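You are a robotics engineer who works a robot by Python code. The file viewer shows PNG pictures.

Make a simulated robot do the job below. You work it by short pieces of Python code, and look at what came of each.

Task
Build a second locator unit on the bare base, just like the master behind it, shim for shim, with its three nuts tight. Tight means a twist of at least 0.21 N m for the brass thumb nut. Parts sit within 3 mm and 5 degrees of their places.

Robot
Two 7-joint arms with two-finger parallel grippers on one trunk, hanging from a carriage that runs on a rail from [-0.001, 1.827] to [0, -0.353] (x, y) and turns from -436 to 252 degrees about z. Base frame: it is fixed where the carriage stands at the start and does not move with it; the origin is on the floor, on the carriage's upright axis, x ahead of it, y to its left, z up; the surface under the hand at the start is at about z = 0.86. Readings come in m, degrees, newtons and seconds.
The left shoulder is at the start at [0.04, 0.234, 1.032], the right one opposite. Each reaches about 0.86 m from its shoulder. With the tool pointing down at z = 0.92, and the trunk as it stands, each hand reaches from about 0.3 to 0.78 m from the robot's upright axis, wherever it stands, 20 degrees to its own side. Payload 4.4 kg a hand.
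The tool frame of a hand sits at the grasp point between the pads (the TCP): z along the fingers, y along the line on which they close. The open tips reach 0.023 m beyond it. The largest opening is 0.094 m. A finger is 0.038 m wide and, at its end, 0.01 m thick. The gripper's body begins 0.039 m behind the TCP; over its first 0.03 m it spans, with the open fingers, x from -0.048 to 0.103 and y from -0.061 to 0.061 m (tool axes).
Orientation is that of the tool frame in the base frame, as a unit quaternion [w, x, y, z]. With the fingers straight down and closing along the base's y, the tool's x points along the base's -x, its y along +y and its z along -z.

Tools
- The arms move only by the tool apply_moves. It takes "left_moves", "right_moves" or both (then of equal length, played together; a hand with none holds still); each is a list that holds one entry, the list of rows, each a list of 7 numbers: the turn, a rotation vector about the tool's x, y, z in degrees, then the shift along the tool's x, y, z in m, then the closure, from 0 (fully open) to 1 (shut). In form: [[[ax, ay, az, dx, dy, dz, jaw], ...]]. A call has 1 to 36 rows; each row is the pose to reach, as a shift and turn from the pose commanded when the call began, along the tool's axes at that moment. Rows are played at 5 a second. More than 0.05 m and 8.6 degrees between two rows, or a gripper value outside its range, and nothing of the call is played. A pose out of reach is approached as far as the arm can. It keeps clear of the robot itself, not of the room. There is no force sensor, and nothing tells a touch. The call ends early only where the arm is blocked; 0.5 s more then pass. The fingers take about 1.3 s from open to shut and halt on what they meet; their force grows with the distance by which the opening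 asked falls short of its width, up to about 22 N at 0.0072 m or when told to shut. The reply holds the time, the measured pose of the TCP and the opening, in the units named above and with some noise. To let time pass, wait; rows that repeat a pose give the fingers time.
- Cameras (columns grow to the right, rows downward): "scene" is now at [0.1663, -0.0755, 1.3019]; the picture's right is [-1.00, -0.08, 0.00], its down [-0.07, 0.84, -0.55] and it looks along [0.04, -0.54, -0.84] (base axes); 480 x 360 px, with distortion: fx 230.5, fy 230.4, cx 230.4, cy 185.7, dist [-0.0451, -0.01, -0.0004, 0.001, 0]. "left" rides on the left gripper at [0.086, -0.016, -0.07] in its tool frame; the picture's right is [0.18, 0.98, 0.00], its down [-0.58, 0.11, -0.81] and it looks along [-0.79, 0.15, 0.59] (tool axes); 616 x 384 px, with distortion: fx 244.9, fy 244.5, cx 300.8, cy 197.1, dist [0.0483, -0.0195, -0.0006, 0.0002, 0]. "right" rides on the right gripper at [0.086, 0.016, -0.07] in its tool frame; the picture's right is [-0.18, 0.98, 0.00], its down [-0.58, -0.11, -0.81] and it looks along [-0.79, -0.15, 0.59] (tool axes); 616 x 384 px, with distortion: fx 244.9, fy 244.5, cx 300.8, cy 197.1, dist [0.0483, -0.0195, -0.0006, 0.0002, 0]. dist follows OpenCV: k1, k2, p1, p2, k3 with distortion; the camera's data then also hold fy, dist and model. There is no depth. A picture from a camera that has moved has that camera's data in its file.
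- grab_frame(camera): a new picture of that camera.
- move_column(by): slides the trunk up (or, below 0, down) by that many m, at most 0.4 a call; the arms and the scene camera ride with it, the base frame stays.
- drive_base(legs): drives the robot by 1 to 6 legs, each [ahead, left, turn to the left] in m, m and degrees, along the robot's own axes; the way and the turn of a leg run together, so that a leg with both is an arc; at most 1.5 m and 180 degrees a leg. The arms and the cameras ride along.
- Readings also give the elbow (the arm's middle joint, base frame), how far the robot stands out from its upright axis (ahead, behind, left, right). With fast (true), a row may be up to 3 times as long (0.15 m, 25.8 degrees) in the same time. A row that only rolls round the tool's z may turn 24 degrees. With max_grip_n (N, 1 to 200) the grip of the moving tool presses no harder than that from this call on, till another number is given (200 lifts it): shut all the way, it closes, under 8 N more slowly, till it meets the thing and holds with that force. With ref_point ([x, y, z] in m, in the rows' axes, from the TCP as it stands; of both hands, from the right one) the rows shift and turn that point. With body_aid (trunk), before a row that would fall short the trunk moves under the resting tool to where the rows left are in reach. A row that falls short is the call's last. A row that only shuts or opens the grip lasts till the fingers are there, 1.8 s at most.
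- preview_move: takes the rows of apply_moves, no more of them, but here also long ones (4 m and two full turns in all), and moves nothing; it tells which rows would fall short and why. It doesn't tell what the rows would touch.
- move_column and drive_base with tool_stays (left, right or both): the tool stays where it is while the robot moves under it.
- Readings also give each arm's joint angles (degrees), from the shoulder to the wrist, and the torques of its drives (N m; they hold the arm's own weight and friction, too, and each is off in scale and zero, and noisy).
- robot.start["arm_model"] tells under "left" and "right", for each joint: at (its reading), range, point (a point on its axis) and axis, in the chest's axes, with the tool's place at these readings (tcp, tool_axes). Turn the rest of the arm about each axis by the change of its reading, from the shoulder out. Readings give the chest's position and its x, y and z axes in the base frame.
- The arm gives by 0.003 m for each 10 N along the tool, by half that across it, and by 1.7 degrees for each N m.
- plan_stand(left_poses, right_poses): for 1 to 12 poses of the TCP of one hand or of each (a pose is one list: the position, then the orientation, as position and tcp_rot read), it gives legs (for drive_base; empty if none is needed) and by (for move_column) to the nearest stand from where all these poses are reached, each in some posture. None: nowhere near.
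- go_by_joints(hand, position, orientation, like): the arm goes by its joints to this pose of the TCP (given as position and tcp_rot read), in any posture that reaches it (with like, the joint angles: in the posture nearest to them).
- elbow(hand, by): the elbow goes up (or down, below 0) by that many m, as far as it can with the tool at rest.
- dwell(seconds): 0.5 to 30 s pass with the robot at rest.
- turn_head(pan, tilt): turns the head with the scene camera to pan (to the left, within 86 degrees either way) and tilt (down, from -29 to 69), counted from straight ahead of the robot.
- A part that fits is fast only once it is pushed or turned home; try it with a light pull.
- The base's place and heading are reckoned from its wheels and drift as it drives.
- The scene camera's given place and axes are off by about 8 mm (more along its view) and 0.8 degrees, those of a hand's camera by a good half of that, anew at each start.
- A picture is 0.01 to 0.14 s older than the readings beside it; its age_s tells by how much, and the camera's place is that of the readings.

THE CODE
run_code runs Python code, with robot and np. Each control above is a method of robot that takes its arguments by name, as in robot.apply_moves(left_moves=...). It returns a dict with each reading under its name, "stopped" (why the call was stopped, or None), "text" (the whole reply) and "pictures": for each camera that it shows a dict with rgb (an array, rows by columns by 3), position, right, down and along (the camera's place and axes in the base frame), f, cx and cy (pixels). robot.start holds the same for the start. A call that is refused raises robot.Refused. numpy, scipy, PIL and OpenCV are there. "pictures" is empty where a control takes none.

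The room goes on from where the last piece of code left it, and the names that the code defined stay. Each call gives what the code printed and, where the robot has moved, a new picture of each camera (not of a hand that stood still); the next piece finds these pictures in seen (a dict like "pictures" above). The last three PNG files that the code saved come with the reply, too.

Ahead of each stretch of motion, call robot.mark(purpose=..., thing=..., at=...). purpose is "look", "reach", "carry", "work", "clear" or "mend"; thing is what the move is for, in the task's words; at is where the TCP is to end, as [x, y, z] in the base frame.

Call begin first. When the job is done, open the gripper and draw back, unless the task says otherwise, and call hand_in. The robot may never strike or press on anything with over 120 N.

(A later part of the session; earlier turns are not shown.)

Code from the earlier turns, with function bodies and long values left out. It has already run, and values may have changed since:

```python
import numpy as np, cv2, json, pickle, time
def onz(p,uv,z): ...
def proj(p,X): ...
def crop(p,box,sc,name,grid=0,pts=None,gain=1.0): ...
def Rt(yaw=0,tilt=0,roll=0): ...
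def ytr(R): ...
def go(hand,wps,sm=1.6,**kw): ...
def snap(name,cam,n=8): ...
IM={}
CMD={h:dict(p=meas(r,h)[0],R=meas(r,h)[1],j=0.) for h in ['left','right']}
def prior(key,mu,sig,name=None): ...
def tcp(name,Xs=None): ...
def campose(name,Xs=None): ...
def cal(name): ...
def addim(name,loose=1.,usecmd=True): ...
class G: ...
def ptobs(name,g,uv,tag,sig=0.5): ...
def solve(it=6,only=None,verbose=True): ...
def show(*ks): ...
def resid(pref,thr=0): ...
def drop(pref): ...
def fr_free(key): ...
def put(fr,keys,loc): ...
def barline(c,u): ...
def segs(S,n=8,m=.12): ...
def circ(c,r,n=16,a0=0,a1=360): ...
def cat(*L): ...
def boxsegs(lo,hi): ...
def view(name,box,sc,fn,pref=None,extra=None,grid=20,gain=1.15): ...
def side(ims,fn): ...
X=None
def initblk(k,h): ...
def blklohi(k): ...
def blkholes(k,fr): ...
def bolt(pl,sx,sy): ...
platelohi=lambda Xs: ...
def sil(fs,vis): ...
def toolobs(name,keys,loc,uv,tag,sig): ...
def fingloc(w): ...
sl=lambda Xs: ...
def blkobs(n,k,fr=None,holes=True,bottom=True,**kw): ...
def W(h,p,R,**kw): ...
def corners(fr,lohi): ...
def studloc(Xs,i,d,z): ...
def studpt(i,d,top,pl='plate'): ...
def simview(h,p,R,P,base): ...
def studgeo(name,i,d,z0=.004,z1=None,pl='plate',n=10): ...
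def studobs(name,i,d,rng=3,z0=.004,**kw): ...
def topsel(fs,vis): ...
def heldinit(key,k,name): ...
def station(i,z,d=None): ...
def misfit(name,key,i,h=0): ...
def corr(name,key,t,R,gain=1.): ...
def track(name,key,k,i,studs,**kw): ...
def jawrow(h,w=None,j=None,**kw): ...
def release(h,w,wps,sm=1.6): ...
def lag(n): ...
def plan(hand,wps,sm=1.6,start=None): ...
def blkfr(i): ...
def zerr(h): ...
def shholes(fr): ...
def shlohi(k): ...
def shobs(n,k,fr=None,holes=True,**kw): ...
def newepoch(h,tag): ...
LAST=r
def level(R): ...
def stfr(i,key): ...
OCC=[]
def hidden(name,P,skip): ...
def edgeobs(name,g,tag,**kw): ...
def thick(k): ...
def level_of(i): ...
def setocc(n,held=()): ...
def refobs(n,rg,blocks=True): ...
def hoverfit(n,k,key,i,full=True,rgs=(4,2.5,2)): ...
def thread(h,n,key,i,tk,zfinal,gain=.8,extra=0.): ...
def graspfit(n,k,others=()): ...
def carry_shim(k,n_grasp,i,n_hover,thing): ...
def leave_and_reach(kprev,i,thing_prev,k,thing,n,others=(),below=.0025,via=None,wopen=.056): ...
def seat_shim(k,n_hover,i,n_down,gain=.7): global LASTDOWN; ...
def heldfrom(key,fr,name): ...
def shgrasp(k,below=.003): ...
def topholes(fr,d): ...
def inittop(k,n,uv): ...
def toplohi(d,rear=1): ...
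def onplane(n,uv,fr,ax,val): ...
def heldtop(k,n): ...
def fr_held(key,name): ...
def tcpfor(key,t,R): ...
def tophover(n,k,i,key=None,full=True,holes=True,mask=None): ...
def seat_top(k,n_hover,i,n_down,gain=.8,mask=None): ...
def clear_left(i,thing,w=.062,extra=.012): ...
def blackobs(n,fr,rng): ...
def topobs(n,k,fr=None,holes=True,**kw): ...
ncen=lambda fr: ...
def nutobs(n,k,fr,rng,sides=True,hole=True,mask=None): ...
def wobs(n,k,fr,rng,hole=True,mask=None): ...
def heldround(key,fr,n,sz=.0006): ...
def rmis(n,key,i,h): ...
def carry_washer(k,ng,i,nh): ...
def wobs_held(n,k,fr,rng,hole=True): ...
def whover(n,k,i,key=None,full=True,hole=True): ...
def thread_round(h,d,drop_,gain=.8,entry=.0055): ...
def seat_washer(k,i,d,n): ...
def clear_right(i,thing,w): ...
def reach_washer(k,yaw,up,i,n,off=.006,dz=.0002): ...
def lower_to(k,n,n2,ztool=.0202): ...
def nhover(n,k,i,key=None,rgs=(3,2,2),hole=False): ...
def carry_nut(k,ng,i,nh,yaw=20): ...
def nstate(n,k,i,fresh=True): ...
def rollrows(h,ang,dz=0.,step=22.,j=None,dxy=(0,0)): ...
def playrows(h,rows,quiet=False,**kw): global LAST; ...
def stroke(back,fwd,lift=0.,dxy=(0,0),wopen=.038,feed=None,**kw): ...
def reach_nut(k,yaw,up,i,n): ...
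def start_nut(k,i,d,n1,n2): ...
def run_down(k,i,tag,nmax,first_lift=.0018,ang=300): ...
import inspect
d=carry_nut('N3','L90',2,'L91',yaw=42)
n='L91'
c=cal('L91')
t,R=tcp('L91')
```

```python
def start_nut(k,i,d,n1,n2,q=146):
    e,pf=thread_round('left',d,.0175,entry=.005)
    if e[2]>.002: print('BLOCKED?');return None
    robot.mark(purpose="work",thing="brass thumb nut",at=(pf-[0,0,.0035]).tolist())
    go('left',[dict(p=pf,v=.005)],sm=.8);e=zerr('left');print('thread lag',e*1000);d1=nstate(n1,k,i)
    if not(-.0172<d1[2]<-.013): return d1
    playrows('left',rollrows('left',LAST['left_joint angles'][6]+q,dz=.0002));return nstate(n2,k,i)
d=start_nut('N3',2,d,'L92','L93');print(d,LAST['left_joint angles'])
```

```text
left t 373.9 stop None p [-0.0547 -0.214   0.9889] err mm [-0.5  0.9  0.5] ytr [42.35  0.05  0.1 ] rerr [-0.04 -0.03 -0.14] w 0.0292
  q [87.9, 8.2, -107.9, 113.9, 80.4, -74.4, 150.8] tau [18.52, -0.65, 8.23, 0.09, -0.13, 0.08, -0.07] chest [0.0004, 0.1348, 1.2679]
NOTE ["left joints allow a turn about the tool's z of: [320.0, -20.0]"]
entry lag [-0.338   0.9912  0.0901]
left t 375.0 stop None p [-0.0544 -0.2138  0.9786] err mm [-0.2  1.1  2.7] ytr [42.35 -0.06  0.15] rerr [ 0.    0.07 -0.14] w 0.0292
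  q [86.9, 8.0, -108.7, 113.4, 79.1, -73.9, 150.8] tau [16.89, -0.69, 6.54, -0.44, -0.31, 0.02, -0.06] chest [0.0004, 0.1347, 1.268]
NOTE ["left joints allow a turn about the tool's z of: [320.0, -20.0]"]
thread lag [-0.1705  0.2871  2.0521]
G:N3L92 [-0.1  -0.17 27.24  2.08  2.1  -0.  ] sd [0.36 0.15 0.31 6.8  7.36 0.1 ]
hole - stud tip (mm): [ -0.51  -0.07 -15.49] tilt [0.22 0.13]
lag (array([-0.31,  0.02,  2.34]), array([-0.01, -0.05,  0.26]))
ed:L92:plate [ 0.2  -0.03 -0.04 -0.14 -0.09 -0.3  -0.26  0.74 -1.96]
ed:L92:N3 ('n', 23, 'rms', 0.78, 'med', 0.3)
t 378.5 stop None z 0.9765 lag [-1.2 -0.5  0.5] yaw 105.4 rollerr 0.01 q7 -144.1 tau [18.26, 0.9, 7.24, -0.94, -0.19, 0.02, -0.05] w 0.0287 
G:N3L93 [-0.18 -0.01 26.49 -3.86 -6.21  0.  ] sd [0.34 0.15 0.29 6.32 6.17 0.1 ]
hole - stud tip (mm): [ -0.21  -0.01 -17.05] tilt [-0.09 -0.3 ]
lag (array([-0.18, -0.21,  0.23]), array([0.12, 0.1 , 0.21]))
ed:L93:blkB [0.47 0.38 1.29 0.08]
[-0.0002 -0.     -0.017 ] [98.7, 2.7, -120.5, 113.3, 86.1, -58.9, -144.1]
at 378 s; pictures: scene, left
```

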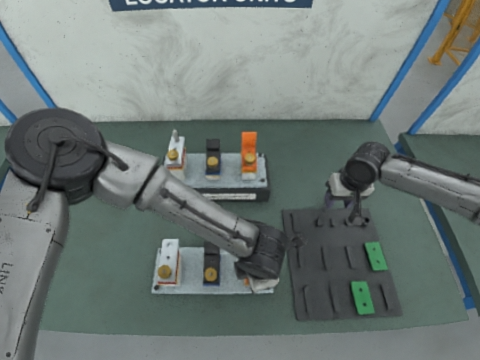

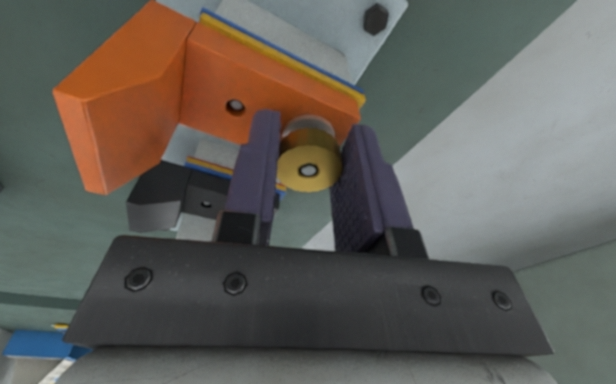

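```python
LASTN=['L93']
d=run_down('N3',2,'L94',4,first_lift=.0012,ang=300);print(d)
```

```text
t 386.3 stop None z 0.9760 lag [-0.9 -1.  -0.2] yaw 105.4 rollerr 0.01 q7 -144.0 tau [18.0, 1.12, 7.44, -1.03, -0.02, 0.16, -0.07] w 0.0287 
G:N3L94_0 [-0.71  0.07 26.73 -4.91 -8.96  0.  ] sd [0.33 0.15 0.29 6.27 6.03 0.1 ]
hole - stud tip (mm): [ -0.1    0.08 -17.96] tilt [-0.08 -0.35]
lag (array([-0.49, -0.31, -0.6 ]), array([0.07, 0.24, 0.29]))
ed:L94_0:blkB [0.87 0.61 0.98]
   q [98.8, 2.5, -120.8, 113.3, 86.0, -58.4, -144.0]
t 394.3 stop None z 0.9764 lag [-0.8 -0.9  0.7] yaw 105.3 rollerr 0.12 q7 -144.1 tau [17.73, 0.12, 6.21, -1.0, -0.11, 0.07, -0.02] w 0.029 
G:N3L94_1 [-0.29 -0.04 27.93  0.57 -9.42  0.  ] sd [0.34 0.15 0.3  6.4  6.28 0.1 ]
hole - stud tip (mm): [ -0.39  -0.03 -18.77] tilt [-0.52  0.01]
lag (array([-0.55, -0.17,  0.29]), array([ 0.  , -0.08,  0.09]))
ed:L94_1:blkB [0.65 0.15 1.6  0.05]
   q [98.2, 2.5, -120.7, 113.0, 85.6, -59.0, -144.1]
t 402.1 stop None z 0.9744 lag [-0.1 -0.3  0. ] yaw 105.4 rollerr 0.01 q7 -144.1 tau [18.28, 0.41, 7.4, -1.15, -0.02, -0.07, -0.11] w 0.0289 
G:N3L94_2 [ -0.81   0.07  27.3   -1.34 -10.27   0.  ] sd [0.36 0.14 0.3  6.44 6.42 0.1 ]
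hole - stud tip (mm): [ -0.21   0.13 -19.58] tilt [-0.28 -0.19]
lag (array([-0.73, -0.29,  0.2 ]), array([0.09, 0.17, 0.24]))
   q [99.0, 2.3, -121.1, 113.1, 86.2, -58.1, -144.1]
t 410.2 stop None z 0.9733 lag [-0.6  0.1 -0.2] yaw 105.7 rollerr -0.33 q7 -143.6 tau [19.54, -0.29, 8.88, -0.96, -0.15, 0.24, -0.33] w 0.0284 
G:N3L94_3 [-0.14 -0.07 26.63  1.4  -1.33  0.  ] sd [0.42 0.16 0.35 6.46 6.97 0.1 ]
hole - stud tip (mm): [ -0.07  -0.   -20.97] tilt [-0.19  0.06]
lag (array([-0.14, -0.13, -0.97]), array([ 0.12, -0.19,  0.61]))
   q [98.2, 2.0, -121.4, 112.6, 85.8, -58.3, -143.6]
[-0.0001 -0.     -0.021 ]
at 410 s; pictures: scene, left
```

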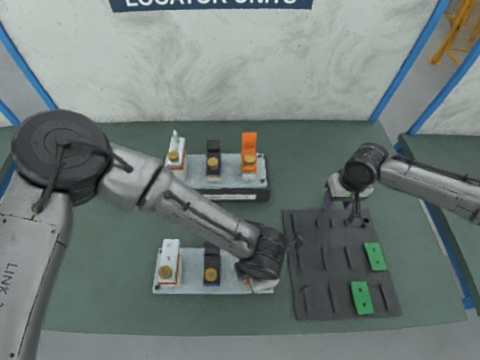

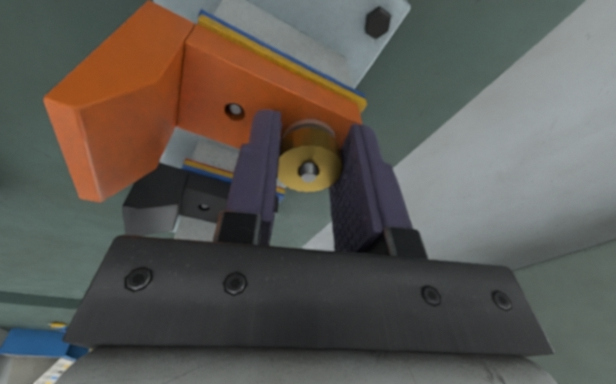

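```python
r=playrows('left',rollrows('left',18,dz=0.,step=9));print(r['left_joint angles'])
```

```text
t 411.2 stop None z 0.9733 lag [-0.6  0.  -0.2] yaw 87.8 rollerr -0.41 q7 -161.5 tau [19.09, 1.33, 8.16, -0.6, -0.28, 0.18, -0.34] w 0.0284 
[99.3, 1.7, -122.1, 112.9, 86.3, -57.0, -161.5]
at 411 s; pictures: scene, left
```

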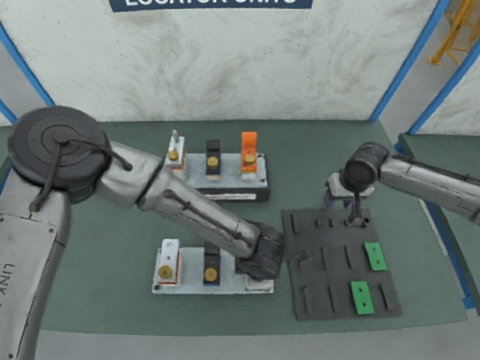

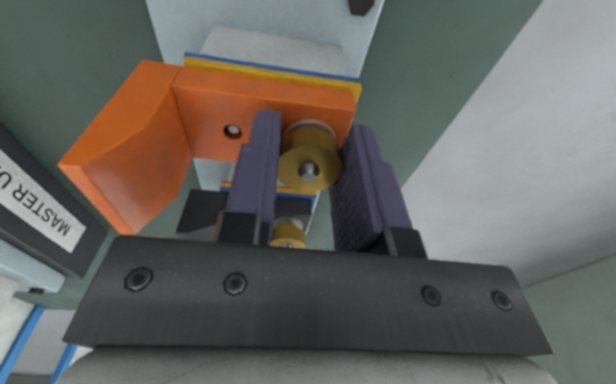

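```python
r=stroke(60,36,feed=0.0001,lift=0.);print(r['left_joint angles'])
```

```text
t 414.2 stop None z 0.9741 lag [-0.5 -0.4  0.7] yaw 112.0 rollerr -0.60 q7 -137.4 tau [18.24, 0.1, 7.24, -0.72, -0.26, -0.03, -0.46] w 0.0286 
[99.0, 2.4, -121.0, 113.2, 86.4, -58.3, -137.4]
at 414 s; pictures: scene, left
```

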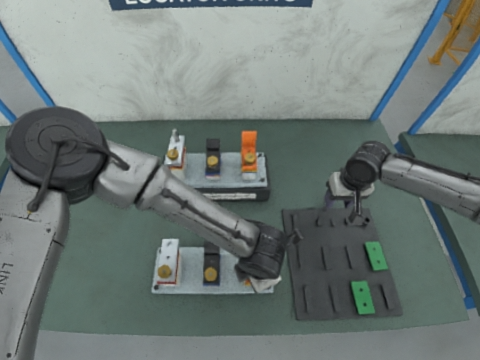

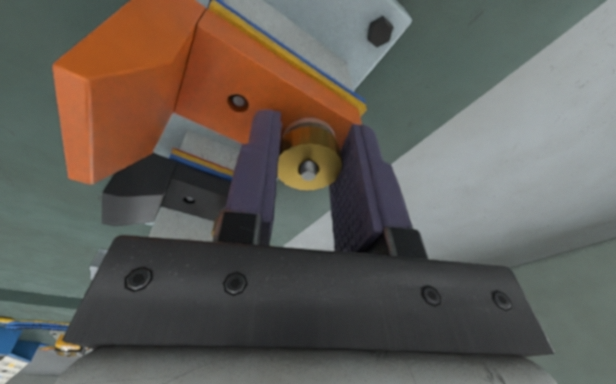

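```python
snap('R95','right',24);addim('R95')
print(tcp('R95')[0],CMD['right']['p'],X['p:pin'],X['p:mpin'])
view('R95',(0,0,616,384),2,'a.png')
view('R95',(250,10,370,170),7,'b.png')
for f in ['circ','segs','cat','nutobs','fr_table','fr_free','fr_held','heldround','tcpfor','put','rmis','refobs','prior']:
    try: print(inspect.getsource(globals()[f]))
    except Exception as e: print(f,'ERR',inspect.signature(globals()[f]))
```

```text
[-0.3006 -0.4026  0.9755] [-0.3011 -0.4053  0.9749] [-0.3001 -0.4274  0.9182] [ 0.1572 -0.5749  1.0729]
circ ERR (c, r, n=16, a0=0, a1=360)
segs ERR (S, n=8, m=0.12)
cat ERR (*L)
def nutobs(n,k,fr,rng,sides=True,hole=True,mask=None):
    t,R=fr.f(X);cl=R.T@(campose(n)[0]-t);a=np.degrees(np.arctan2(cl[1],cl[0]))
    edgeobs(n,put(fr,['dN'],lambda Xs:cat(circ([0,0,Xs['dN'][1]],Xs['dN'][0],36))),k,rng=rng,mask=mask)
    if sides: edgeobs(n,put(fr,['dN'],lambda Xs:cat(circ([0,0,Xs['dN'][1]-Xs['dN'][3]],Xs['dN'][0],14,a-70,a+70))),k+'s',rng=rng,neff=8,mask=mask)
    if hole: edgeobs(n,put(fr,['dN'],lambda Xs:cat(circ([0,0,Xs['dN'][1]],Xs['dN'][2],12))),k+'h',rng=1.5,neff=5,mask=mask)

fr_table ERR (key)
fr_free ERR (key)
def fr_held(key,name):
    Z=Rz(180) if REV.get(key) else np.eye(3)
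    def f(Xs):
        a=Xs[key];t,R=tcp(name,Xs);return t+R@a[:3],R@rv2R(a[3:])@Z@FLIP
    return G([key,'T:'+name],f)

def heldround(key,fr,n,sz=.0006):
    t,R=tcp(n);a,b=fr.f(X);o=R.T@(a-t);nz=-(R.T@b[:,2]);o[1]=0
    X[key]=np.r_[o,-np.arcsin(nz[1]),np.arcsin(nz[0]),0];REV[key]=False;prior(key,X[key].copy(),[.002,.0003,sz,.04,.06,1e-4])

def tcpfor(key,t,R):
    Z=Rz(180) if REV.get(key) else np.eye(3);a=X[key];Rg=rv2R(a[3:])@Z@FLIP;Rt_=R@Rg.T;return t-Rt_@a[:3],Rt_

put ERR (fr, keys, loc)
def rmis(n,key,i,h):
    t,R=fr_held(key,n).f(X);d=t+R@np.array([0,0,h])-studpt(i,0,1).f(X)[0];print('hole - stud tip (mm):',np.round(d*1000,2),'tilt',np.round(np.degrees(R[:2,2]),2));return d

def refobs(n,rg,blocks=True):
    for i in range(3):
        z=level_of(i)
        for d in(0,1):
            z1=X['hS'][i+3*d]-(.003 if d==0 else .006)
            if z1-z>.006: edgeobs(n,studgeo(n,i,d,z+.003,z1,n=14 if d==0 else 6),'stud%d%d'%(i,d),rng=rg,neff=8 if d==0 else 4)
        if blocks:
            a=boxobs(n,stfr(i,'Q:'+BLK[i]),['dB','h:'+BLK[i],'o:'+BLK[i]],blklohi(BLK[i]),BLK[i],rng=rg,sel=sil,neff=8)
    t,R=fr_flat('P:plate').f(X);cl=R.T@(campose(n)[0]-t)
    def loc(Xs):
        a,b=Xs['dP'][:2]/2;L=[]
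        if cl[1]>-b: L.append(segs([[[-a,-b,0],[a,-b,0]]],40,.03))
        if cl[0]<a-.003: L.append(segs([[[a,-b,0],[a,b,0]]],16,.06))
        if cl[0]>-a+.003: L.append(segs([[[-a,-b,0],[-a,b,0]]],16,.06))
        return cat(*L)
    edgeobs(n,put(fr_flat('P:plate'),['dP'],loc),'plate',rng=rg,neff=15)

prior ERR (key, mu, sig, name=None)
at 414 s; pictures: a.png, b.png
```

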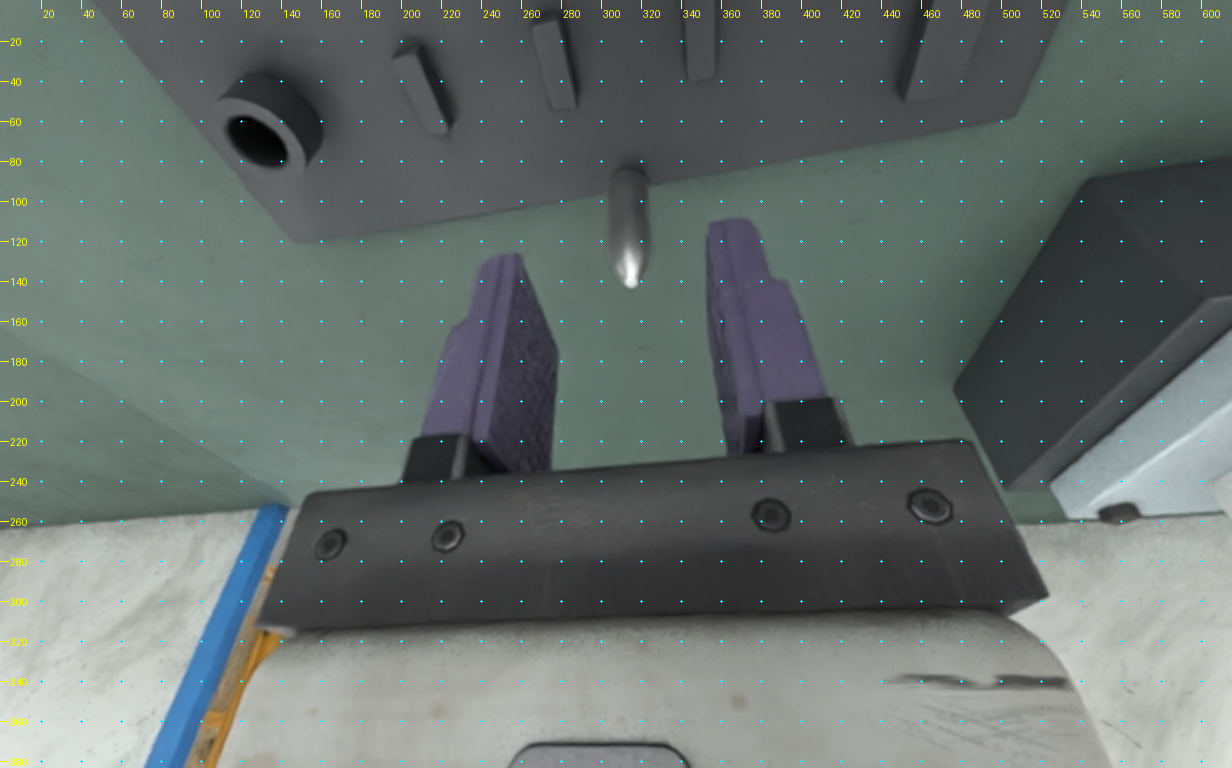

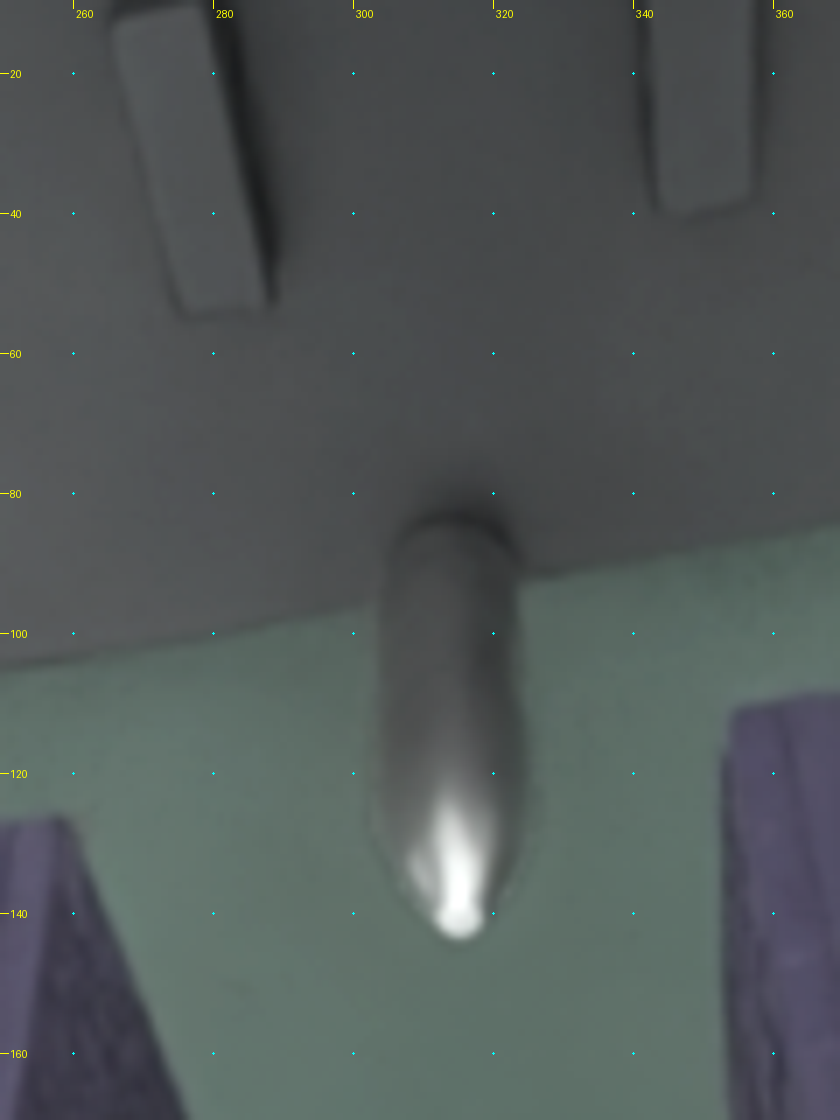

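```python
c=cal('R95')
for z in [.860,.862,.864]:
    a=onz(c,(314,83.3),z);print(z,a,onz(c,(304,92),z),onz(c,(323.5,91),z))
for z in [.91,.915,.92,.925]:
    print('tip',z,onz(c,(315,141),z))
print(X['zrib'])
print([n for n in IM if IM[n]['cam']=='right'])
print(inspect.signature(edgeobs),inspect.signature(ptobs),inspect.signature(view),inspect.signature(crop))
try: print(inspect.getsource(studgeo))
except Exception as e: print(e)
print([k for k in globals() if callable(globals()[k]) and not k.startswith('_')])
```

```text
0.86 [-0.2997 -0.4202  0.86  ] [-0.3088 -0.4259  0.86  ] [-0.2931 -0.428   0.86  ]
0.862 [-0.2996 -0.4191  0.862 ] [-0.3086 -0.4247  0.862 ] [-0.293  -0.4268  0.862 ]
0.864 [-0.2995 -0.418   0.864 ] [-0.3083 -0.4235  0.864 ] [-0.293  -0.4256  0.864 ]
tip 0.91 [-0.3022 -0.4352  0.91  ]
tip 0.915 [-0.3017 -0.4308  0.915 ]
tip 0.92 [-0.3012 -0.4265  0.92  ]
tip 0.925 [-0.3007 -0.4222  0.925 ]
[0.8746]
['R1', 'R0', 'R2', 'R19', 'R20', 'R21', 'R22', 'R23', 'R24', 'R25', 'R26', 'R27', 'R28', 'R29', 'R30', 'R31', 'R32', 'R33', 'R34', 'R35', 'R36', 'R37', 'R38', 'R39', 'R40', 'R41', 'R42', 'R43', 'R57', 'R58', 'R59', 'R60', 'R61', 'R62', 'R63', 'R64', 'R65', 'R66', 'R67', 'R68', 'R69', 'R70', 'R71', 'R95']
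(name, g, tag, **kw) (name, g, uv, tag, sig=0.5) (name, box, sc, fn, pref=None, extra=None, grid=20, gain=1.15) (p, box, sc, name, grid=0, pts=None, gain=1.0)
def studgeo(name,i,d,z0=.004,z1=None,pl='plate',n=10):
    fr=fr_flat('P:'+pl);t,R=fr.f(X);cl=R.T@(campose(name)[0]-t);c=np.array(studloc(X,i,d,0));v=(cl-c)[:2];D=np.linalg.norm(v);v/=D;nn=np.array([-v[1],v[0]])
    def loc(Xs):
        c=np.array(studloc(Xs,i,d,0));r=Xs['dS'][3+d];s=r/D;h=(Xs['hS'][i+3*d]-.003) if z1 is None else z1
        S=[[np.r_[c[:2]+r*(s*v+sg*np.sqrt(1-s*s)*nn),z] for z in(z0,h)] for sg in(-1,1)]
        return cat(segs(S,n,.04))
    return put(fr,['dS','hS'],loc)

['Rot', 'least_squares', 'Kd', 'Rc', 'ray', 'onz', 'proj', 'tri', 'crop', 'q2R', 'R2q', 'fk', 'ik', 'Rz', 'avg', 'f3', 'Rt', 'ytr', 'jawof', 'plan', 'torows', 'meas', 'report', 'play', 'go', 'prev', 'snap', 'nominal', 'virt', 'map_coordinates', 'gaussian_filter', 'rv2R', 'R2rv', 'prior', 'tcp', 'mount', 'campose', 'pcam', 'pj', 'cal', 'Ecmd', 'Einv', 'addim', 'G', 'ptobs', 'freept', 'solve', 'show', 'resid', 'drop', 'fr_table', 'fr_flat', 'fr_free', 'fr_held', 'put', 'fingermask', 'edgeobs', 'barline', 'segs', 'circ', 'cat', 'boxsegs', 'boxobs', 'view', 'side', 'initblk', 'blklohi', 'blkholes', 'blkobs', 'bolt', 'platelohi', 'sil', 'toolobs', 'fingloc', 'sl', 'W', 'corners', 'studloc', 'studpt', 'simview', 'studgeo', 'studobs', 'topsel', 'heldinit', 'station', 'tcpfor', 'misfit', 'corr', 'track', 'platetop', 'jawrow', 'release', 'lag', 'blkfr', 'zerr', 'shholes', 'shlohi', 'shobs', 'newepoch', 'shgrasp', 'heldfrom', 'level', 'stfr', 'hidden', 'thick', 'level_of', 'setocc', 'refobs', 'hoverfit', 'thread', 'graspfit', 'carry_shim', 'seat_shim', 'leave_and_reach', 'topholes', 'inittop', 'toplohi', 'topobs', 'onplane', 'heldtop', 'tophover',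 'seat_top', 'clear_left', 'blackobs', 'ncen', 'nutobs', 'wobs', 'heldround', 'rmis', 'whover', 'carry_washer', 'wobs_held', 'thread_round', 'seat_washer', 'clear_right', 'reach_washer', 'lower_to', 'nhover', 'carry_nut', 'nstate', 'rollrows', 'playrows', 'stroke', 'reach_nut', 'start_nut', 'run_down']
at 414 s; pictures: none, as the robot has not moved
```

```python
from PIL import Image,ImageDraw
import cv2
def gallery(P0,P1,fn,top=12,half=.045):
    L=[]
    for n in IM:
        if 'T:'+n not in X or IM[n]['cam']=='scene': continue
        try: c=cal(n)
        except Exception: continue
        m=(P0+P1)/2;v=m-c['position'];D=v@c['along']
        if D<.04: continue
        uv=np.ravel(proj(c,m))
        if not(15<uv[0]<600 and 15<uv[1]<(235 if 110<uv[0]<540 else 370)): continue
        L.append((np.linalg.norm(v),n,uv,D))
    L.sort(key=lambda x:x[0]);T=[]
    for dist,n,uv,D in L[:top]:
        c=cal(n);r=half*245/D;s=150/r
        M=np.array([[s,0,150-s*uv[0]],[0,s,150-s*uv[1]]]);im=cv2.warpAffine(np.clip(c['rgb']*1.25,0,255).astype(np.uint8),M,(300,300),flags=cv2.INTER_CUBIC)
        for P in(P0,P1):
            q=M@np.r_[np.ravel(proj(c,P)),1];cv2.circle(im,(int(q[0]),int(q[1])),2,(255,0,255),-1)
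        cv2.putText(im,'%s %.2f (%d,%d)'%(n,dist,uv[0],uv[1]),(3,14),0,.45,(255,255,0),1);T.append(im)
    while len(T)%4: T.append(np.zeros((300,300,3),np.uint8))
    Image.fromarray(np.vstack([np.hstack(T[i:i+4]) for i in range(0,len(T),4)])).save(fn)
gallery(np.array([-.3005,-.4265,.863]),np.array([-.3005,-.4265,.920]),'a.png')
gallery(np.array([.1572,-.5749,1.029]),np.array([.1572,-.5749,1.0729]),'b.png',top=16)
```

```text
at 414 s; pictures: a.png, b.png
```

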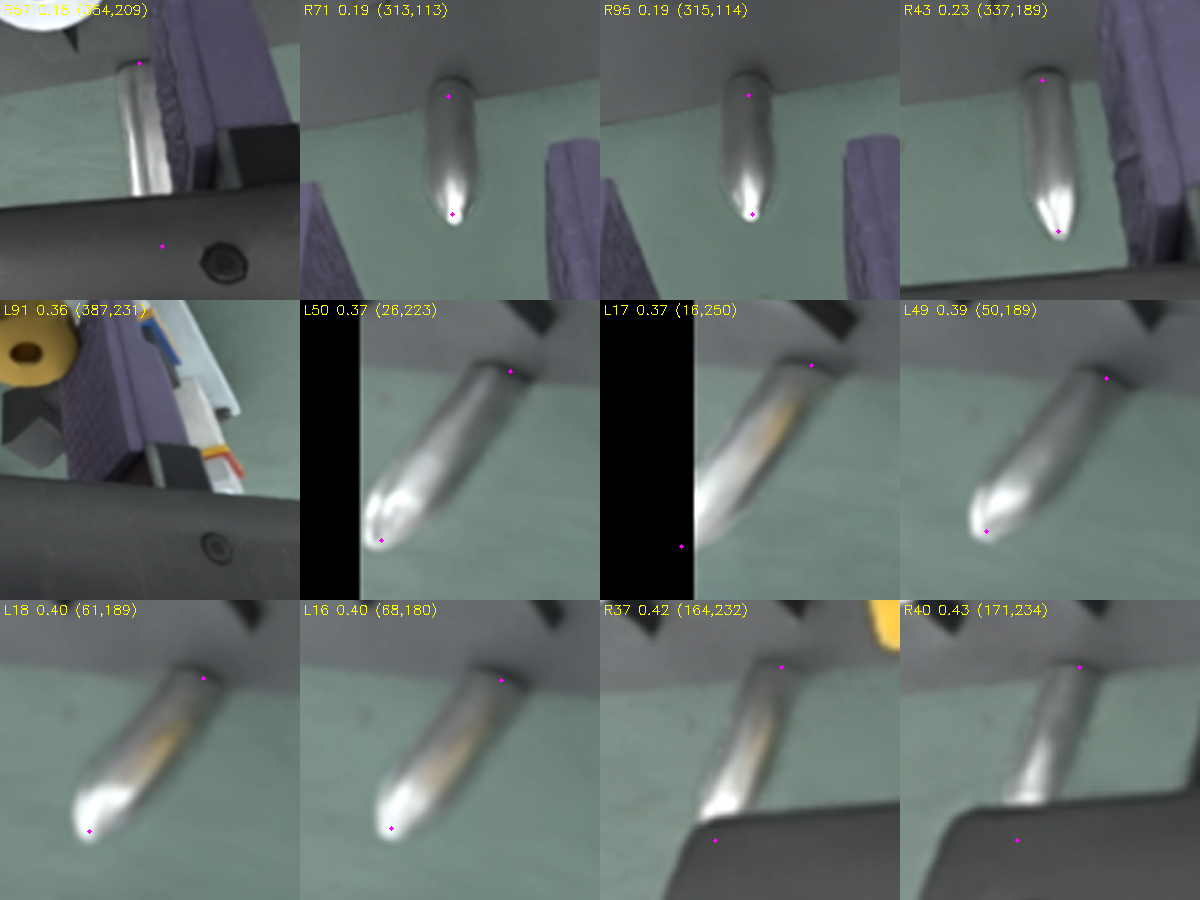

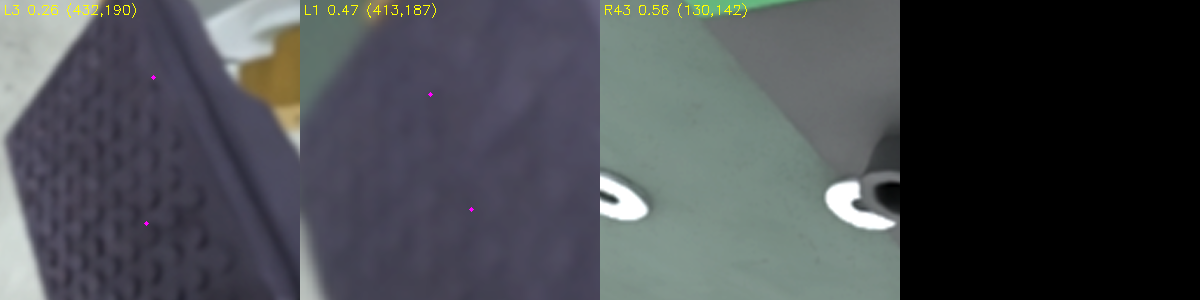

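```python
def gal2(names,P0,P1,fn,half=.06):
    T=[]
    for n in names:
        c=cal(n);m=(P0+P1)/2;v=m-c['position'];D=v@c['along'];uv=np.ravel(proj(c,m));r=half*240/D;s=200/r
        M=np.array([[s,0,200-s*uv[0]],[0,s,200-s*uv[1]]]);im=cv2.warpAffine(np.clip(c['rgb']*1.1,0,255).astype(np.uint8),M,(400,400),flags=cv2.INTER_CUBIC)
        for P in(P0,P1):
            q=M@np.r_[np.ravel(proj(c,P)),1];cv2.circle(im,(int(q[0]),int(q[1])),2,(255,0,255),-1)
        cv2.putText(im,'%s %.2f (%d,%d)'%(n,np.linalg.norm(v),uv[0],uv[1]),(3,14),0,.45,(255,255,0),1);T.append(im)
    while len(T)%3: T.append(np.zeros((400,400,3),np.uint8))
    Image.fromarray(np.vstack([np.hstack(T[i:i+3]) for i in range(0,len(T),3)])).save(fn)
P0=np.array([.1572,-.5749,1.029]);P1=np.array([.1572,-.5749,1.0729])
L=[]
for n in IM:
    if 'T:'+n not in X: continue
    c=cal(n);v=P1-c['position'];D=v@c['along']
    if D<.05: continue
    uv=np.ravel(proj(c,P1));H,Wd=c['rgb'].shape[:2]
    if 3<uv[0]<Wd-3 and 3<uv[1]<H-3 and abs(v@c['right'])/D<1.4 and (IM[n]['cam']=='scene' or not(90<uv[0]<540 and uv[1]>235)): L.append((round(float(np.linalg.norm(v)),2),n,uv.round()))
L.sort(key=lambda x:x[0]);print(L)
gal2([x[1] for x in L[:9]],P0,P1,'a.png')
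```

```text
[(0.25, 'L3', array([432., 215.])), (0.46, 'L1', array([417., 198.])), (0.55, 'S0', array([261.,  43.])), (0.55, 'S1', array([150.,  42.])), (0.6, 'S2', array([164.,  94.])), (0.61, 'S3', array([164.,  94.])), (0.61, 'S4', array([164.,  95.])), (0.62, 'S19', array([166., 101.]))]
at 414 s; pictures: a.png
```

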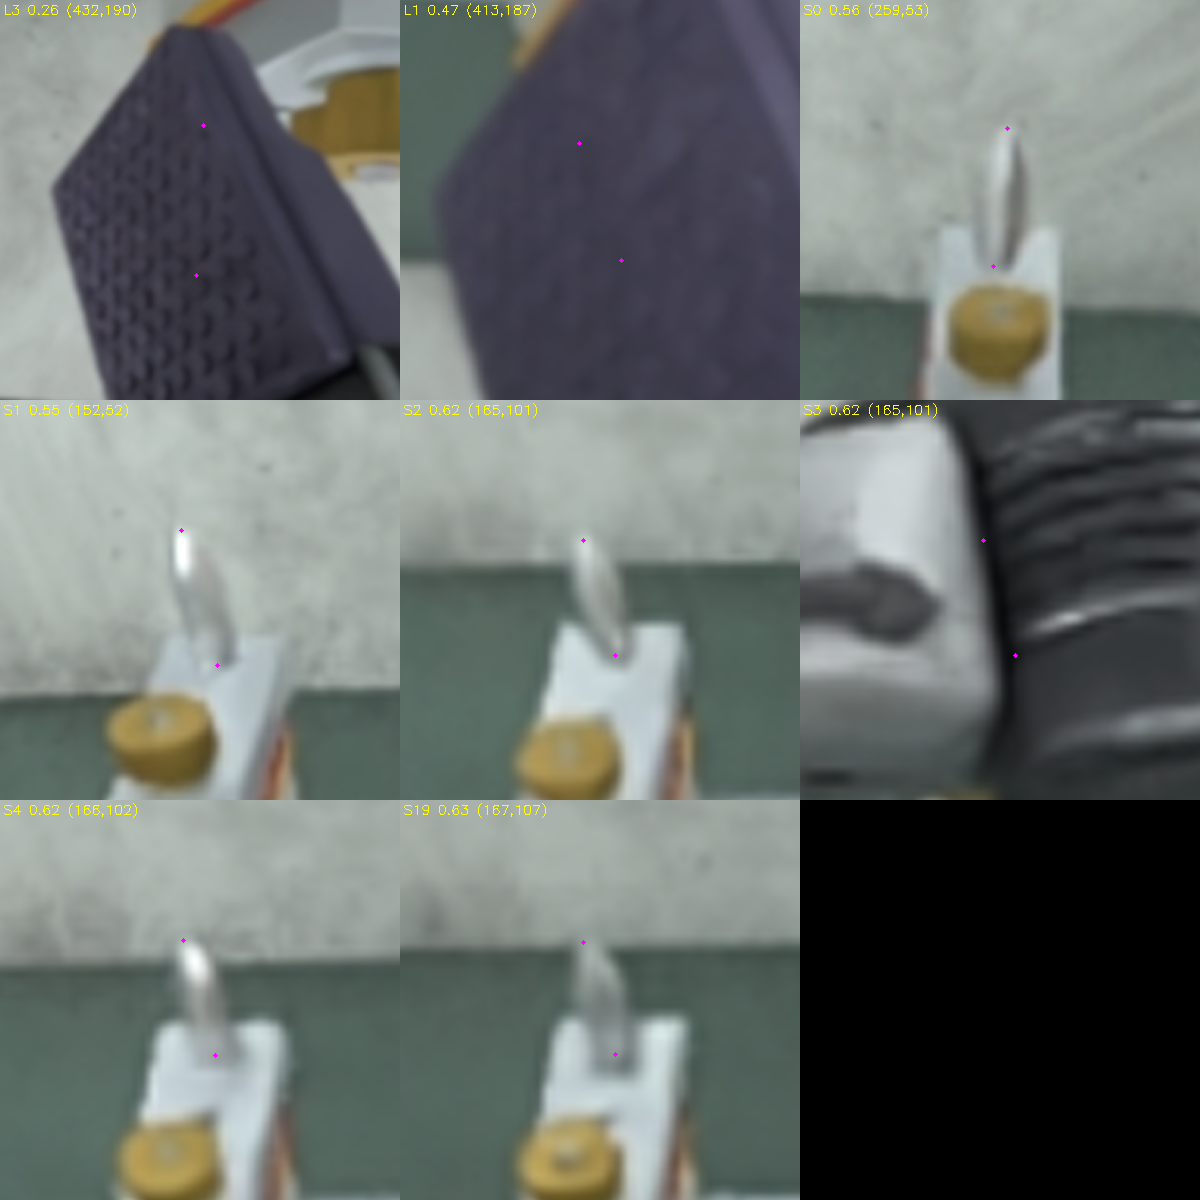

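```python
X['P:pin']=np.array([-.3006,-.4265,.862,0,0,0.]);X['dPin']=np.array([.0079,.058])
prior('P:pin',X['P:pin'].copy(),[.004,.004,.002,1e-4,1e-4,1e-4]);prior('dPin',X['dPin'].copy(),[.001,.004])
def pinobs(n,fr,rg,z0=.006,z1=.036,base=True,tag='pin'):
    t,R=fr.f(X);cl=R.T@(campose(n)[0]-t);D=np.linalg.norm(cl[:2]);v=cl[:2]/D;nn=np.array([-v[1],v[0]]);a=np.degrees(np.arctan2(v[1],v[0]))
    def loc(Xs):
        r=Xs['dPin'][0];s=r/D
        return cat(segs([[np.r_[r*(s*v+sg*np.sqrt(1-s*s)*nn),z] for z in(z0,z1)] for sg in(-1,1)],14,.02))
    edgeobs(n,put(fr,['dPin'],loc),tag,rng=rg,neff=8)
    if base: edgeobs(n,put(fr,['dPin'],lambda Xs:cat(circ([0,0,0.001],Xs['dPin'][0],10,a-55,a+55))),tag+'b',rng=rg,neff=4)
fp=fr_free('P:pin')
tip=G(['P:pin','dPin'],lambda Xs:(Xs['P:pin'][:3]+[0,0,Xs['dPin'][1]])[None])
OCC.clear()
for rg in[3,2]:
    for n in['R95','R71','R43']: pinobs(n,fp,rg)
    pinobs('R57',fp,rg,z1=.025)
    ptobs('R95',tip,[(315,140.7)],'pintip',.6)
    solve(3,only=['P:pin','dPin'],verbose=False)
show('P:pin');show('dPin')
for n in['R95','R71','R43','R57']: resid('ed:'+n+':pin')
view('R95',(280,70,350,155),10,'a.png',extra=list(tip.f(X)))
view('R43',(300,150,375,235),10,'b.png',extra=list(tip.f(X)))
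```

```text
P:pin [-300.35 -426.09  863.5     0.     -0.     -0.  ] sd [0.07 0.27 0.24 0.1  0.1  0.1 ]
dPin [ 7.75 56.86] sd [0.08 0.62]
ed:R95:pin ('n', 27, 'rms', 1.02, 'med', 1.02)
ed:R95:pinb [ 1.41 -0.99 -0.93 -0.71 -0.69 -0.5  -0.15 -0.25  2.27]
ed:R71:pin ('n', 25, 'rms', 0.47, 'med', 0.32)
ed:R71:pinb [ 1.1   0.57  0.29  0.07 -0.12 -0.04  0.02  0.42 -0.15 -0.54]
ed:R43:pin ('n', 14, 'rms', 0.49, 'med', 0.42)
ed:R43:pinb [0.05 0.09 0.22 0.12 0.15 0.21 0.28 0.34 0.39 0.37]
ed:R57:pin [-0.09  0.09  0.18 -1.06 -1.2  -0.41 -1.59 -1.83 -0.15  1.52]
ed:R57:pinb [-0.33 -0.33 -0.27 -0.01  0.25  0.29]
at 414 s; pictures: a.png, b.png
```

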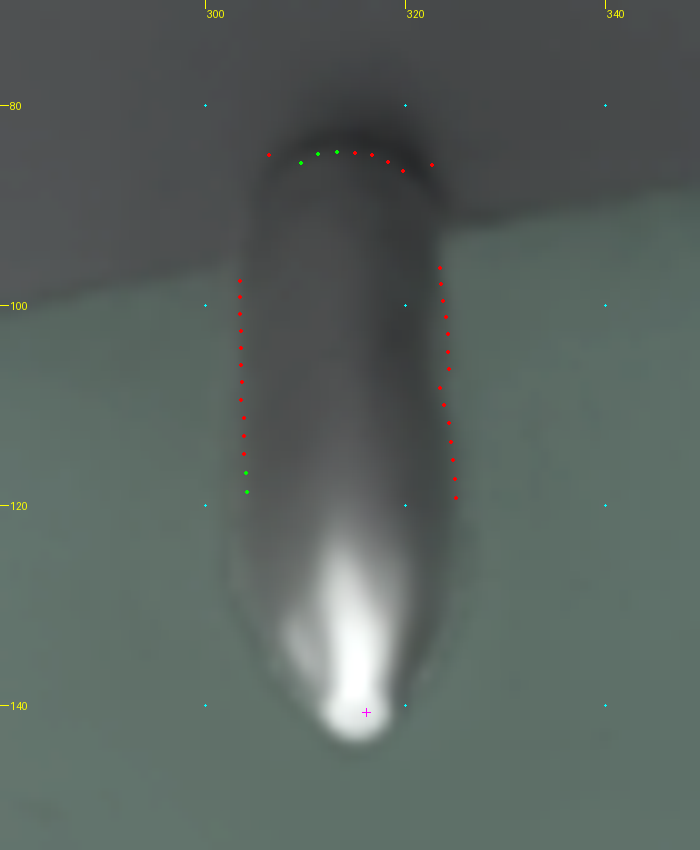

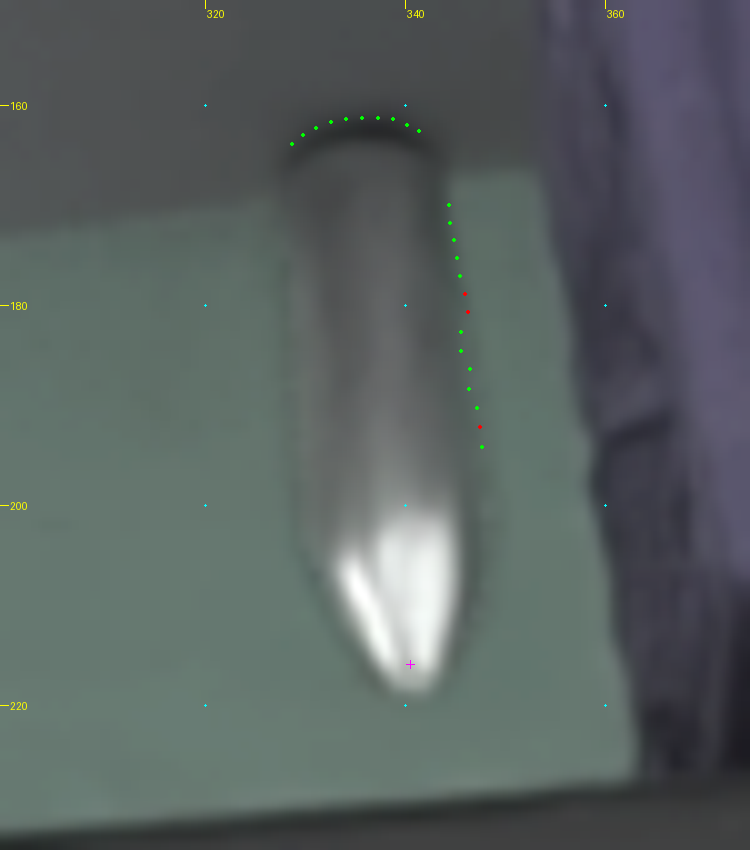

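```python
c=CMD['left'];y0=ytr(c['R'])[0]-360;pe=np.array([.38,-.275,1.07])
robot.mark(purpose="clear",thing="brass thumb nut",at=pe.tolist())
f=lambda s:Rt(y0+(-90-y0)*s)
release('left',.046,[dict(p=np.r_[c['p'][:2],1.016],v=.03)])
go('left',[dict(p=[.02,-.22,1.045],R=f(.2)),dict(p=[.2,-.245,1.06],R=f(.6)),dict(p=pe,R=f(1))],sm=1.4)
snap('L96','left',16);addim('L96')
view('L96',(200,100,420,250),5,'a.png')
```

```text
left t 416.2 stop None p [-0.0546 -0.215   1.0171] err mm [-0.4 -0.1  1.1] ytr [111.56  -0.09  -0.13] rerr [-0.2  -0.04 -0.15] w 0.0455
  q [103.1, 3.7, -117.8, 115.3, 91.1, -60.2, -139.4] tau [18.08, 1.53, 7.4, -1.4, 0.0, -0.01, -0.11] chest [0.0002, 0.1359, 1.2676]
NOTE ["left joints allow a turn about the tool's z of: [30.0, -310.0]"]
left t 421.0 stop None p [ 0.3795 -0.2753  1.071 ] err mm [-0.5 -0.3  1. ] ytr [-90.11   0.23  -0.  ] rerr [ 0.   -0.23  0.11] w 0.0455
  q [111.1, 75.8, -121.0, 121.9, 89.0, -78.4, -44.3] tau [11.26, -5.6, 8.03, -0.8, -0.15, -0.07, -0.13] chest [0.0013, 0.1352, 1.2722]
NOTE ["left joints allow a turn about the tool's z of: [120.0, -210.0]"]
at 421 s; pictures: scene, left, a.png
```

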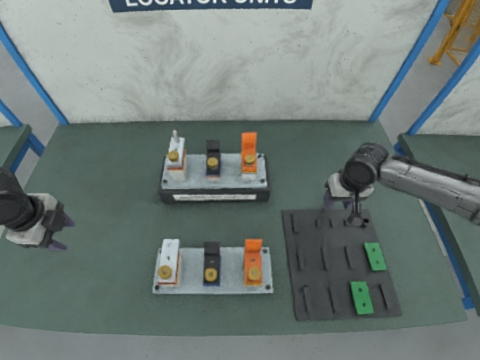

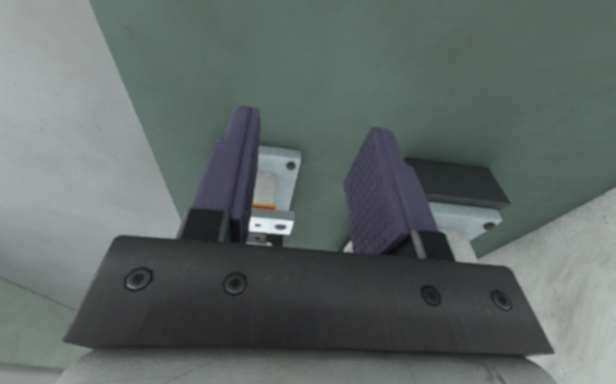

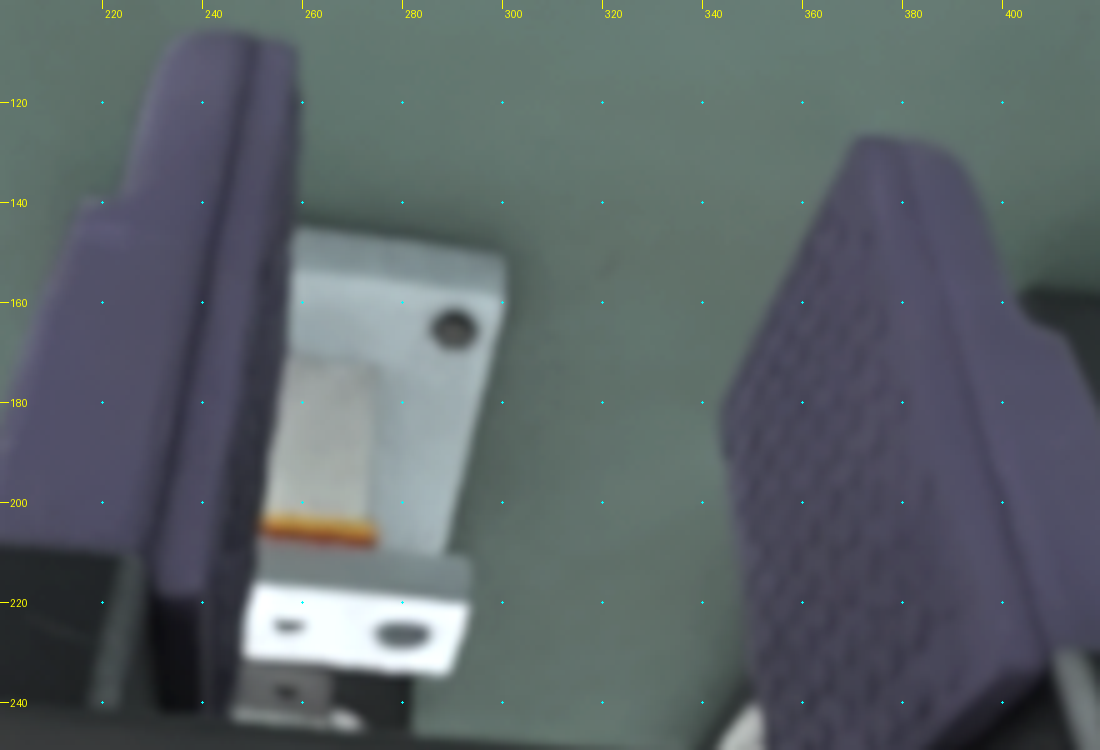

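```python
g=np.array([X['P:pin'][0]-.0002,X['P:pin'][1]-.003,X['P:pin'][2]+.022+.023]);R0=Rt(0)
robot.mark(purpose="reach",thing="locating pin",at=g.tolist())
go('right',[W('right',g+[0,.003,.035],R0,v=.025),W('right',g,R0,v=.012)])
snap('R97','right',16);addim('R97')
view('R97',(230,40,400,240),5,'a.png',extra=[X['P:pin'][:3]]+list(tip.f(X)))
t,R=tcp('R97');print(R.T@(X['P:pin'][:3]-t)*1000)
```

```text
right t 423.1 stop None p [-0.301  -0.4297  0.9078] err mm [ 0.7 -0.3 -0.6] ytr [-0.16 -0.16  0.16] rerr [0.11 0.05 0.11] w 0.042
  q [78.4, 42.5, -104.9, 82.0, 84.2, -66.6, 40.8] tau [22.35, 2.09, 7.17, 1.27, -0.03, 0.02, 0.01] chest [0.0012, 0.1351, 1.2722]
NOTE ["right joints allow a turn about the tool's z of: [130.0, -210.0]"]
[ 1.5371 -1.2187 44.3604]
at 423 s; pictures: scene, right, a.png
```

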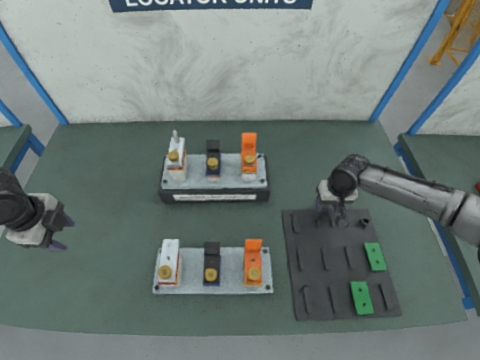

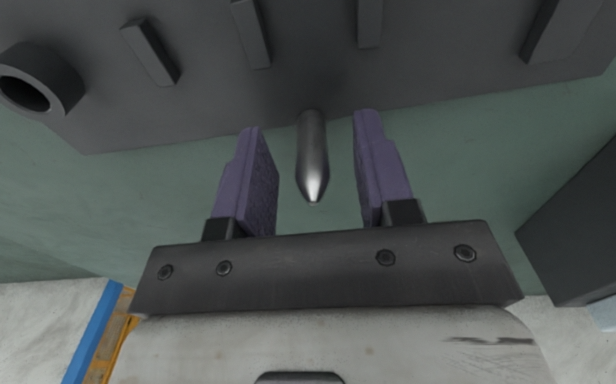

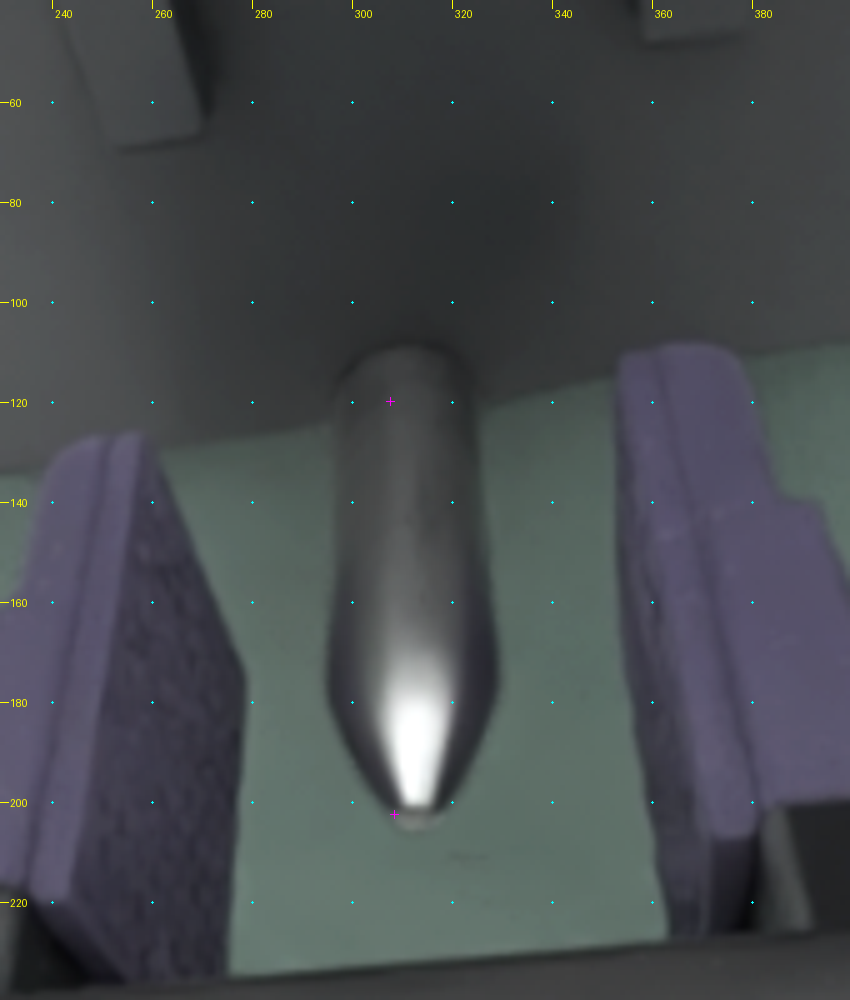

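```python
drop('ed:R43:pin');drop('ed:R57:pin');drop('ed:R71:pin')
prior('P:pin',np.array([-.3006,-.4265,.862,0,0,0.]),[.004,.004,.002,1e-4,1e-4,1e-4])
ptobs('R97',tip,[(313,202.7)],'pintip',.6)
solve(3,only=['P:pin','dPin','T:R97','T:R95'],verbose=False)
for rg in[3,2,2]:
    for n in['R95','R97']: pinobs(n,fp,rg,z1=.038)
    solve(3,only=['P:pin','dPin','T:R97','T:R95'],verbose=False)
show('P:pin');show('dPin');print(lag('R97'),lag('R95'))
for n in['R95','R97']: resid('ed:'+n+':pin')
t,R=tcp('R97');print(R.T@(X['P:pin'][:3]-t)*1000)
view('R97',(270,90,350,220),8,'a.png',extra=[X['P:pin'][:3]]+list(tip.f(X)),gain=1.8)
print(X['G:W1'] if 'G:W1' in X else '',X['G:W2'],X['G:W3'])
```

```text
P:pin [-300.47 -428.87  862.7    -0.      0.      0.  ] sd [0.27 1.08 1.55 0.1  0.1  0.1 ]
dPin [ 7.9  57.01] sd [0.12 0.75]
(array([-0.3 ,  0.1 , -0.41]), array([ 0.17,  0.1 , -0.12])) (array([-0.04,  0.4 ,  0.35]), array([ 0.14,  0.07, -0.17]))
ed:R95:pin ('n', 26, 'rms', 0.36, 'med', 0.19)
ed:R95:pinb [-0.19 -0.11 -0.11 -0.09 -0.21 -0.02 -0.09]
ed:R97:pin ('n', 25, 'rms', 0.37, 'med', 0.22)
ed:R97:pinb [-0.06  0.05  0.24  0.12  0.14  0.08 -0.01 -0.13]
[-0.0104  0.4544 45.391 ]
[ 0.0083 -0.0002  0.0203 -0.0021 -0.0402  0.    ] [ 0.004  -0.      0.0209 -0.0093 -0.0273  0.    ] [ 0.0058  0.0001  0.0206 -0.0073 -0.028  -0.    ]
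at 423 s; pictures: a.png
```

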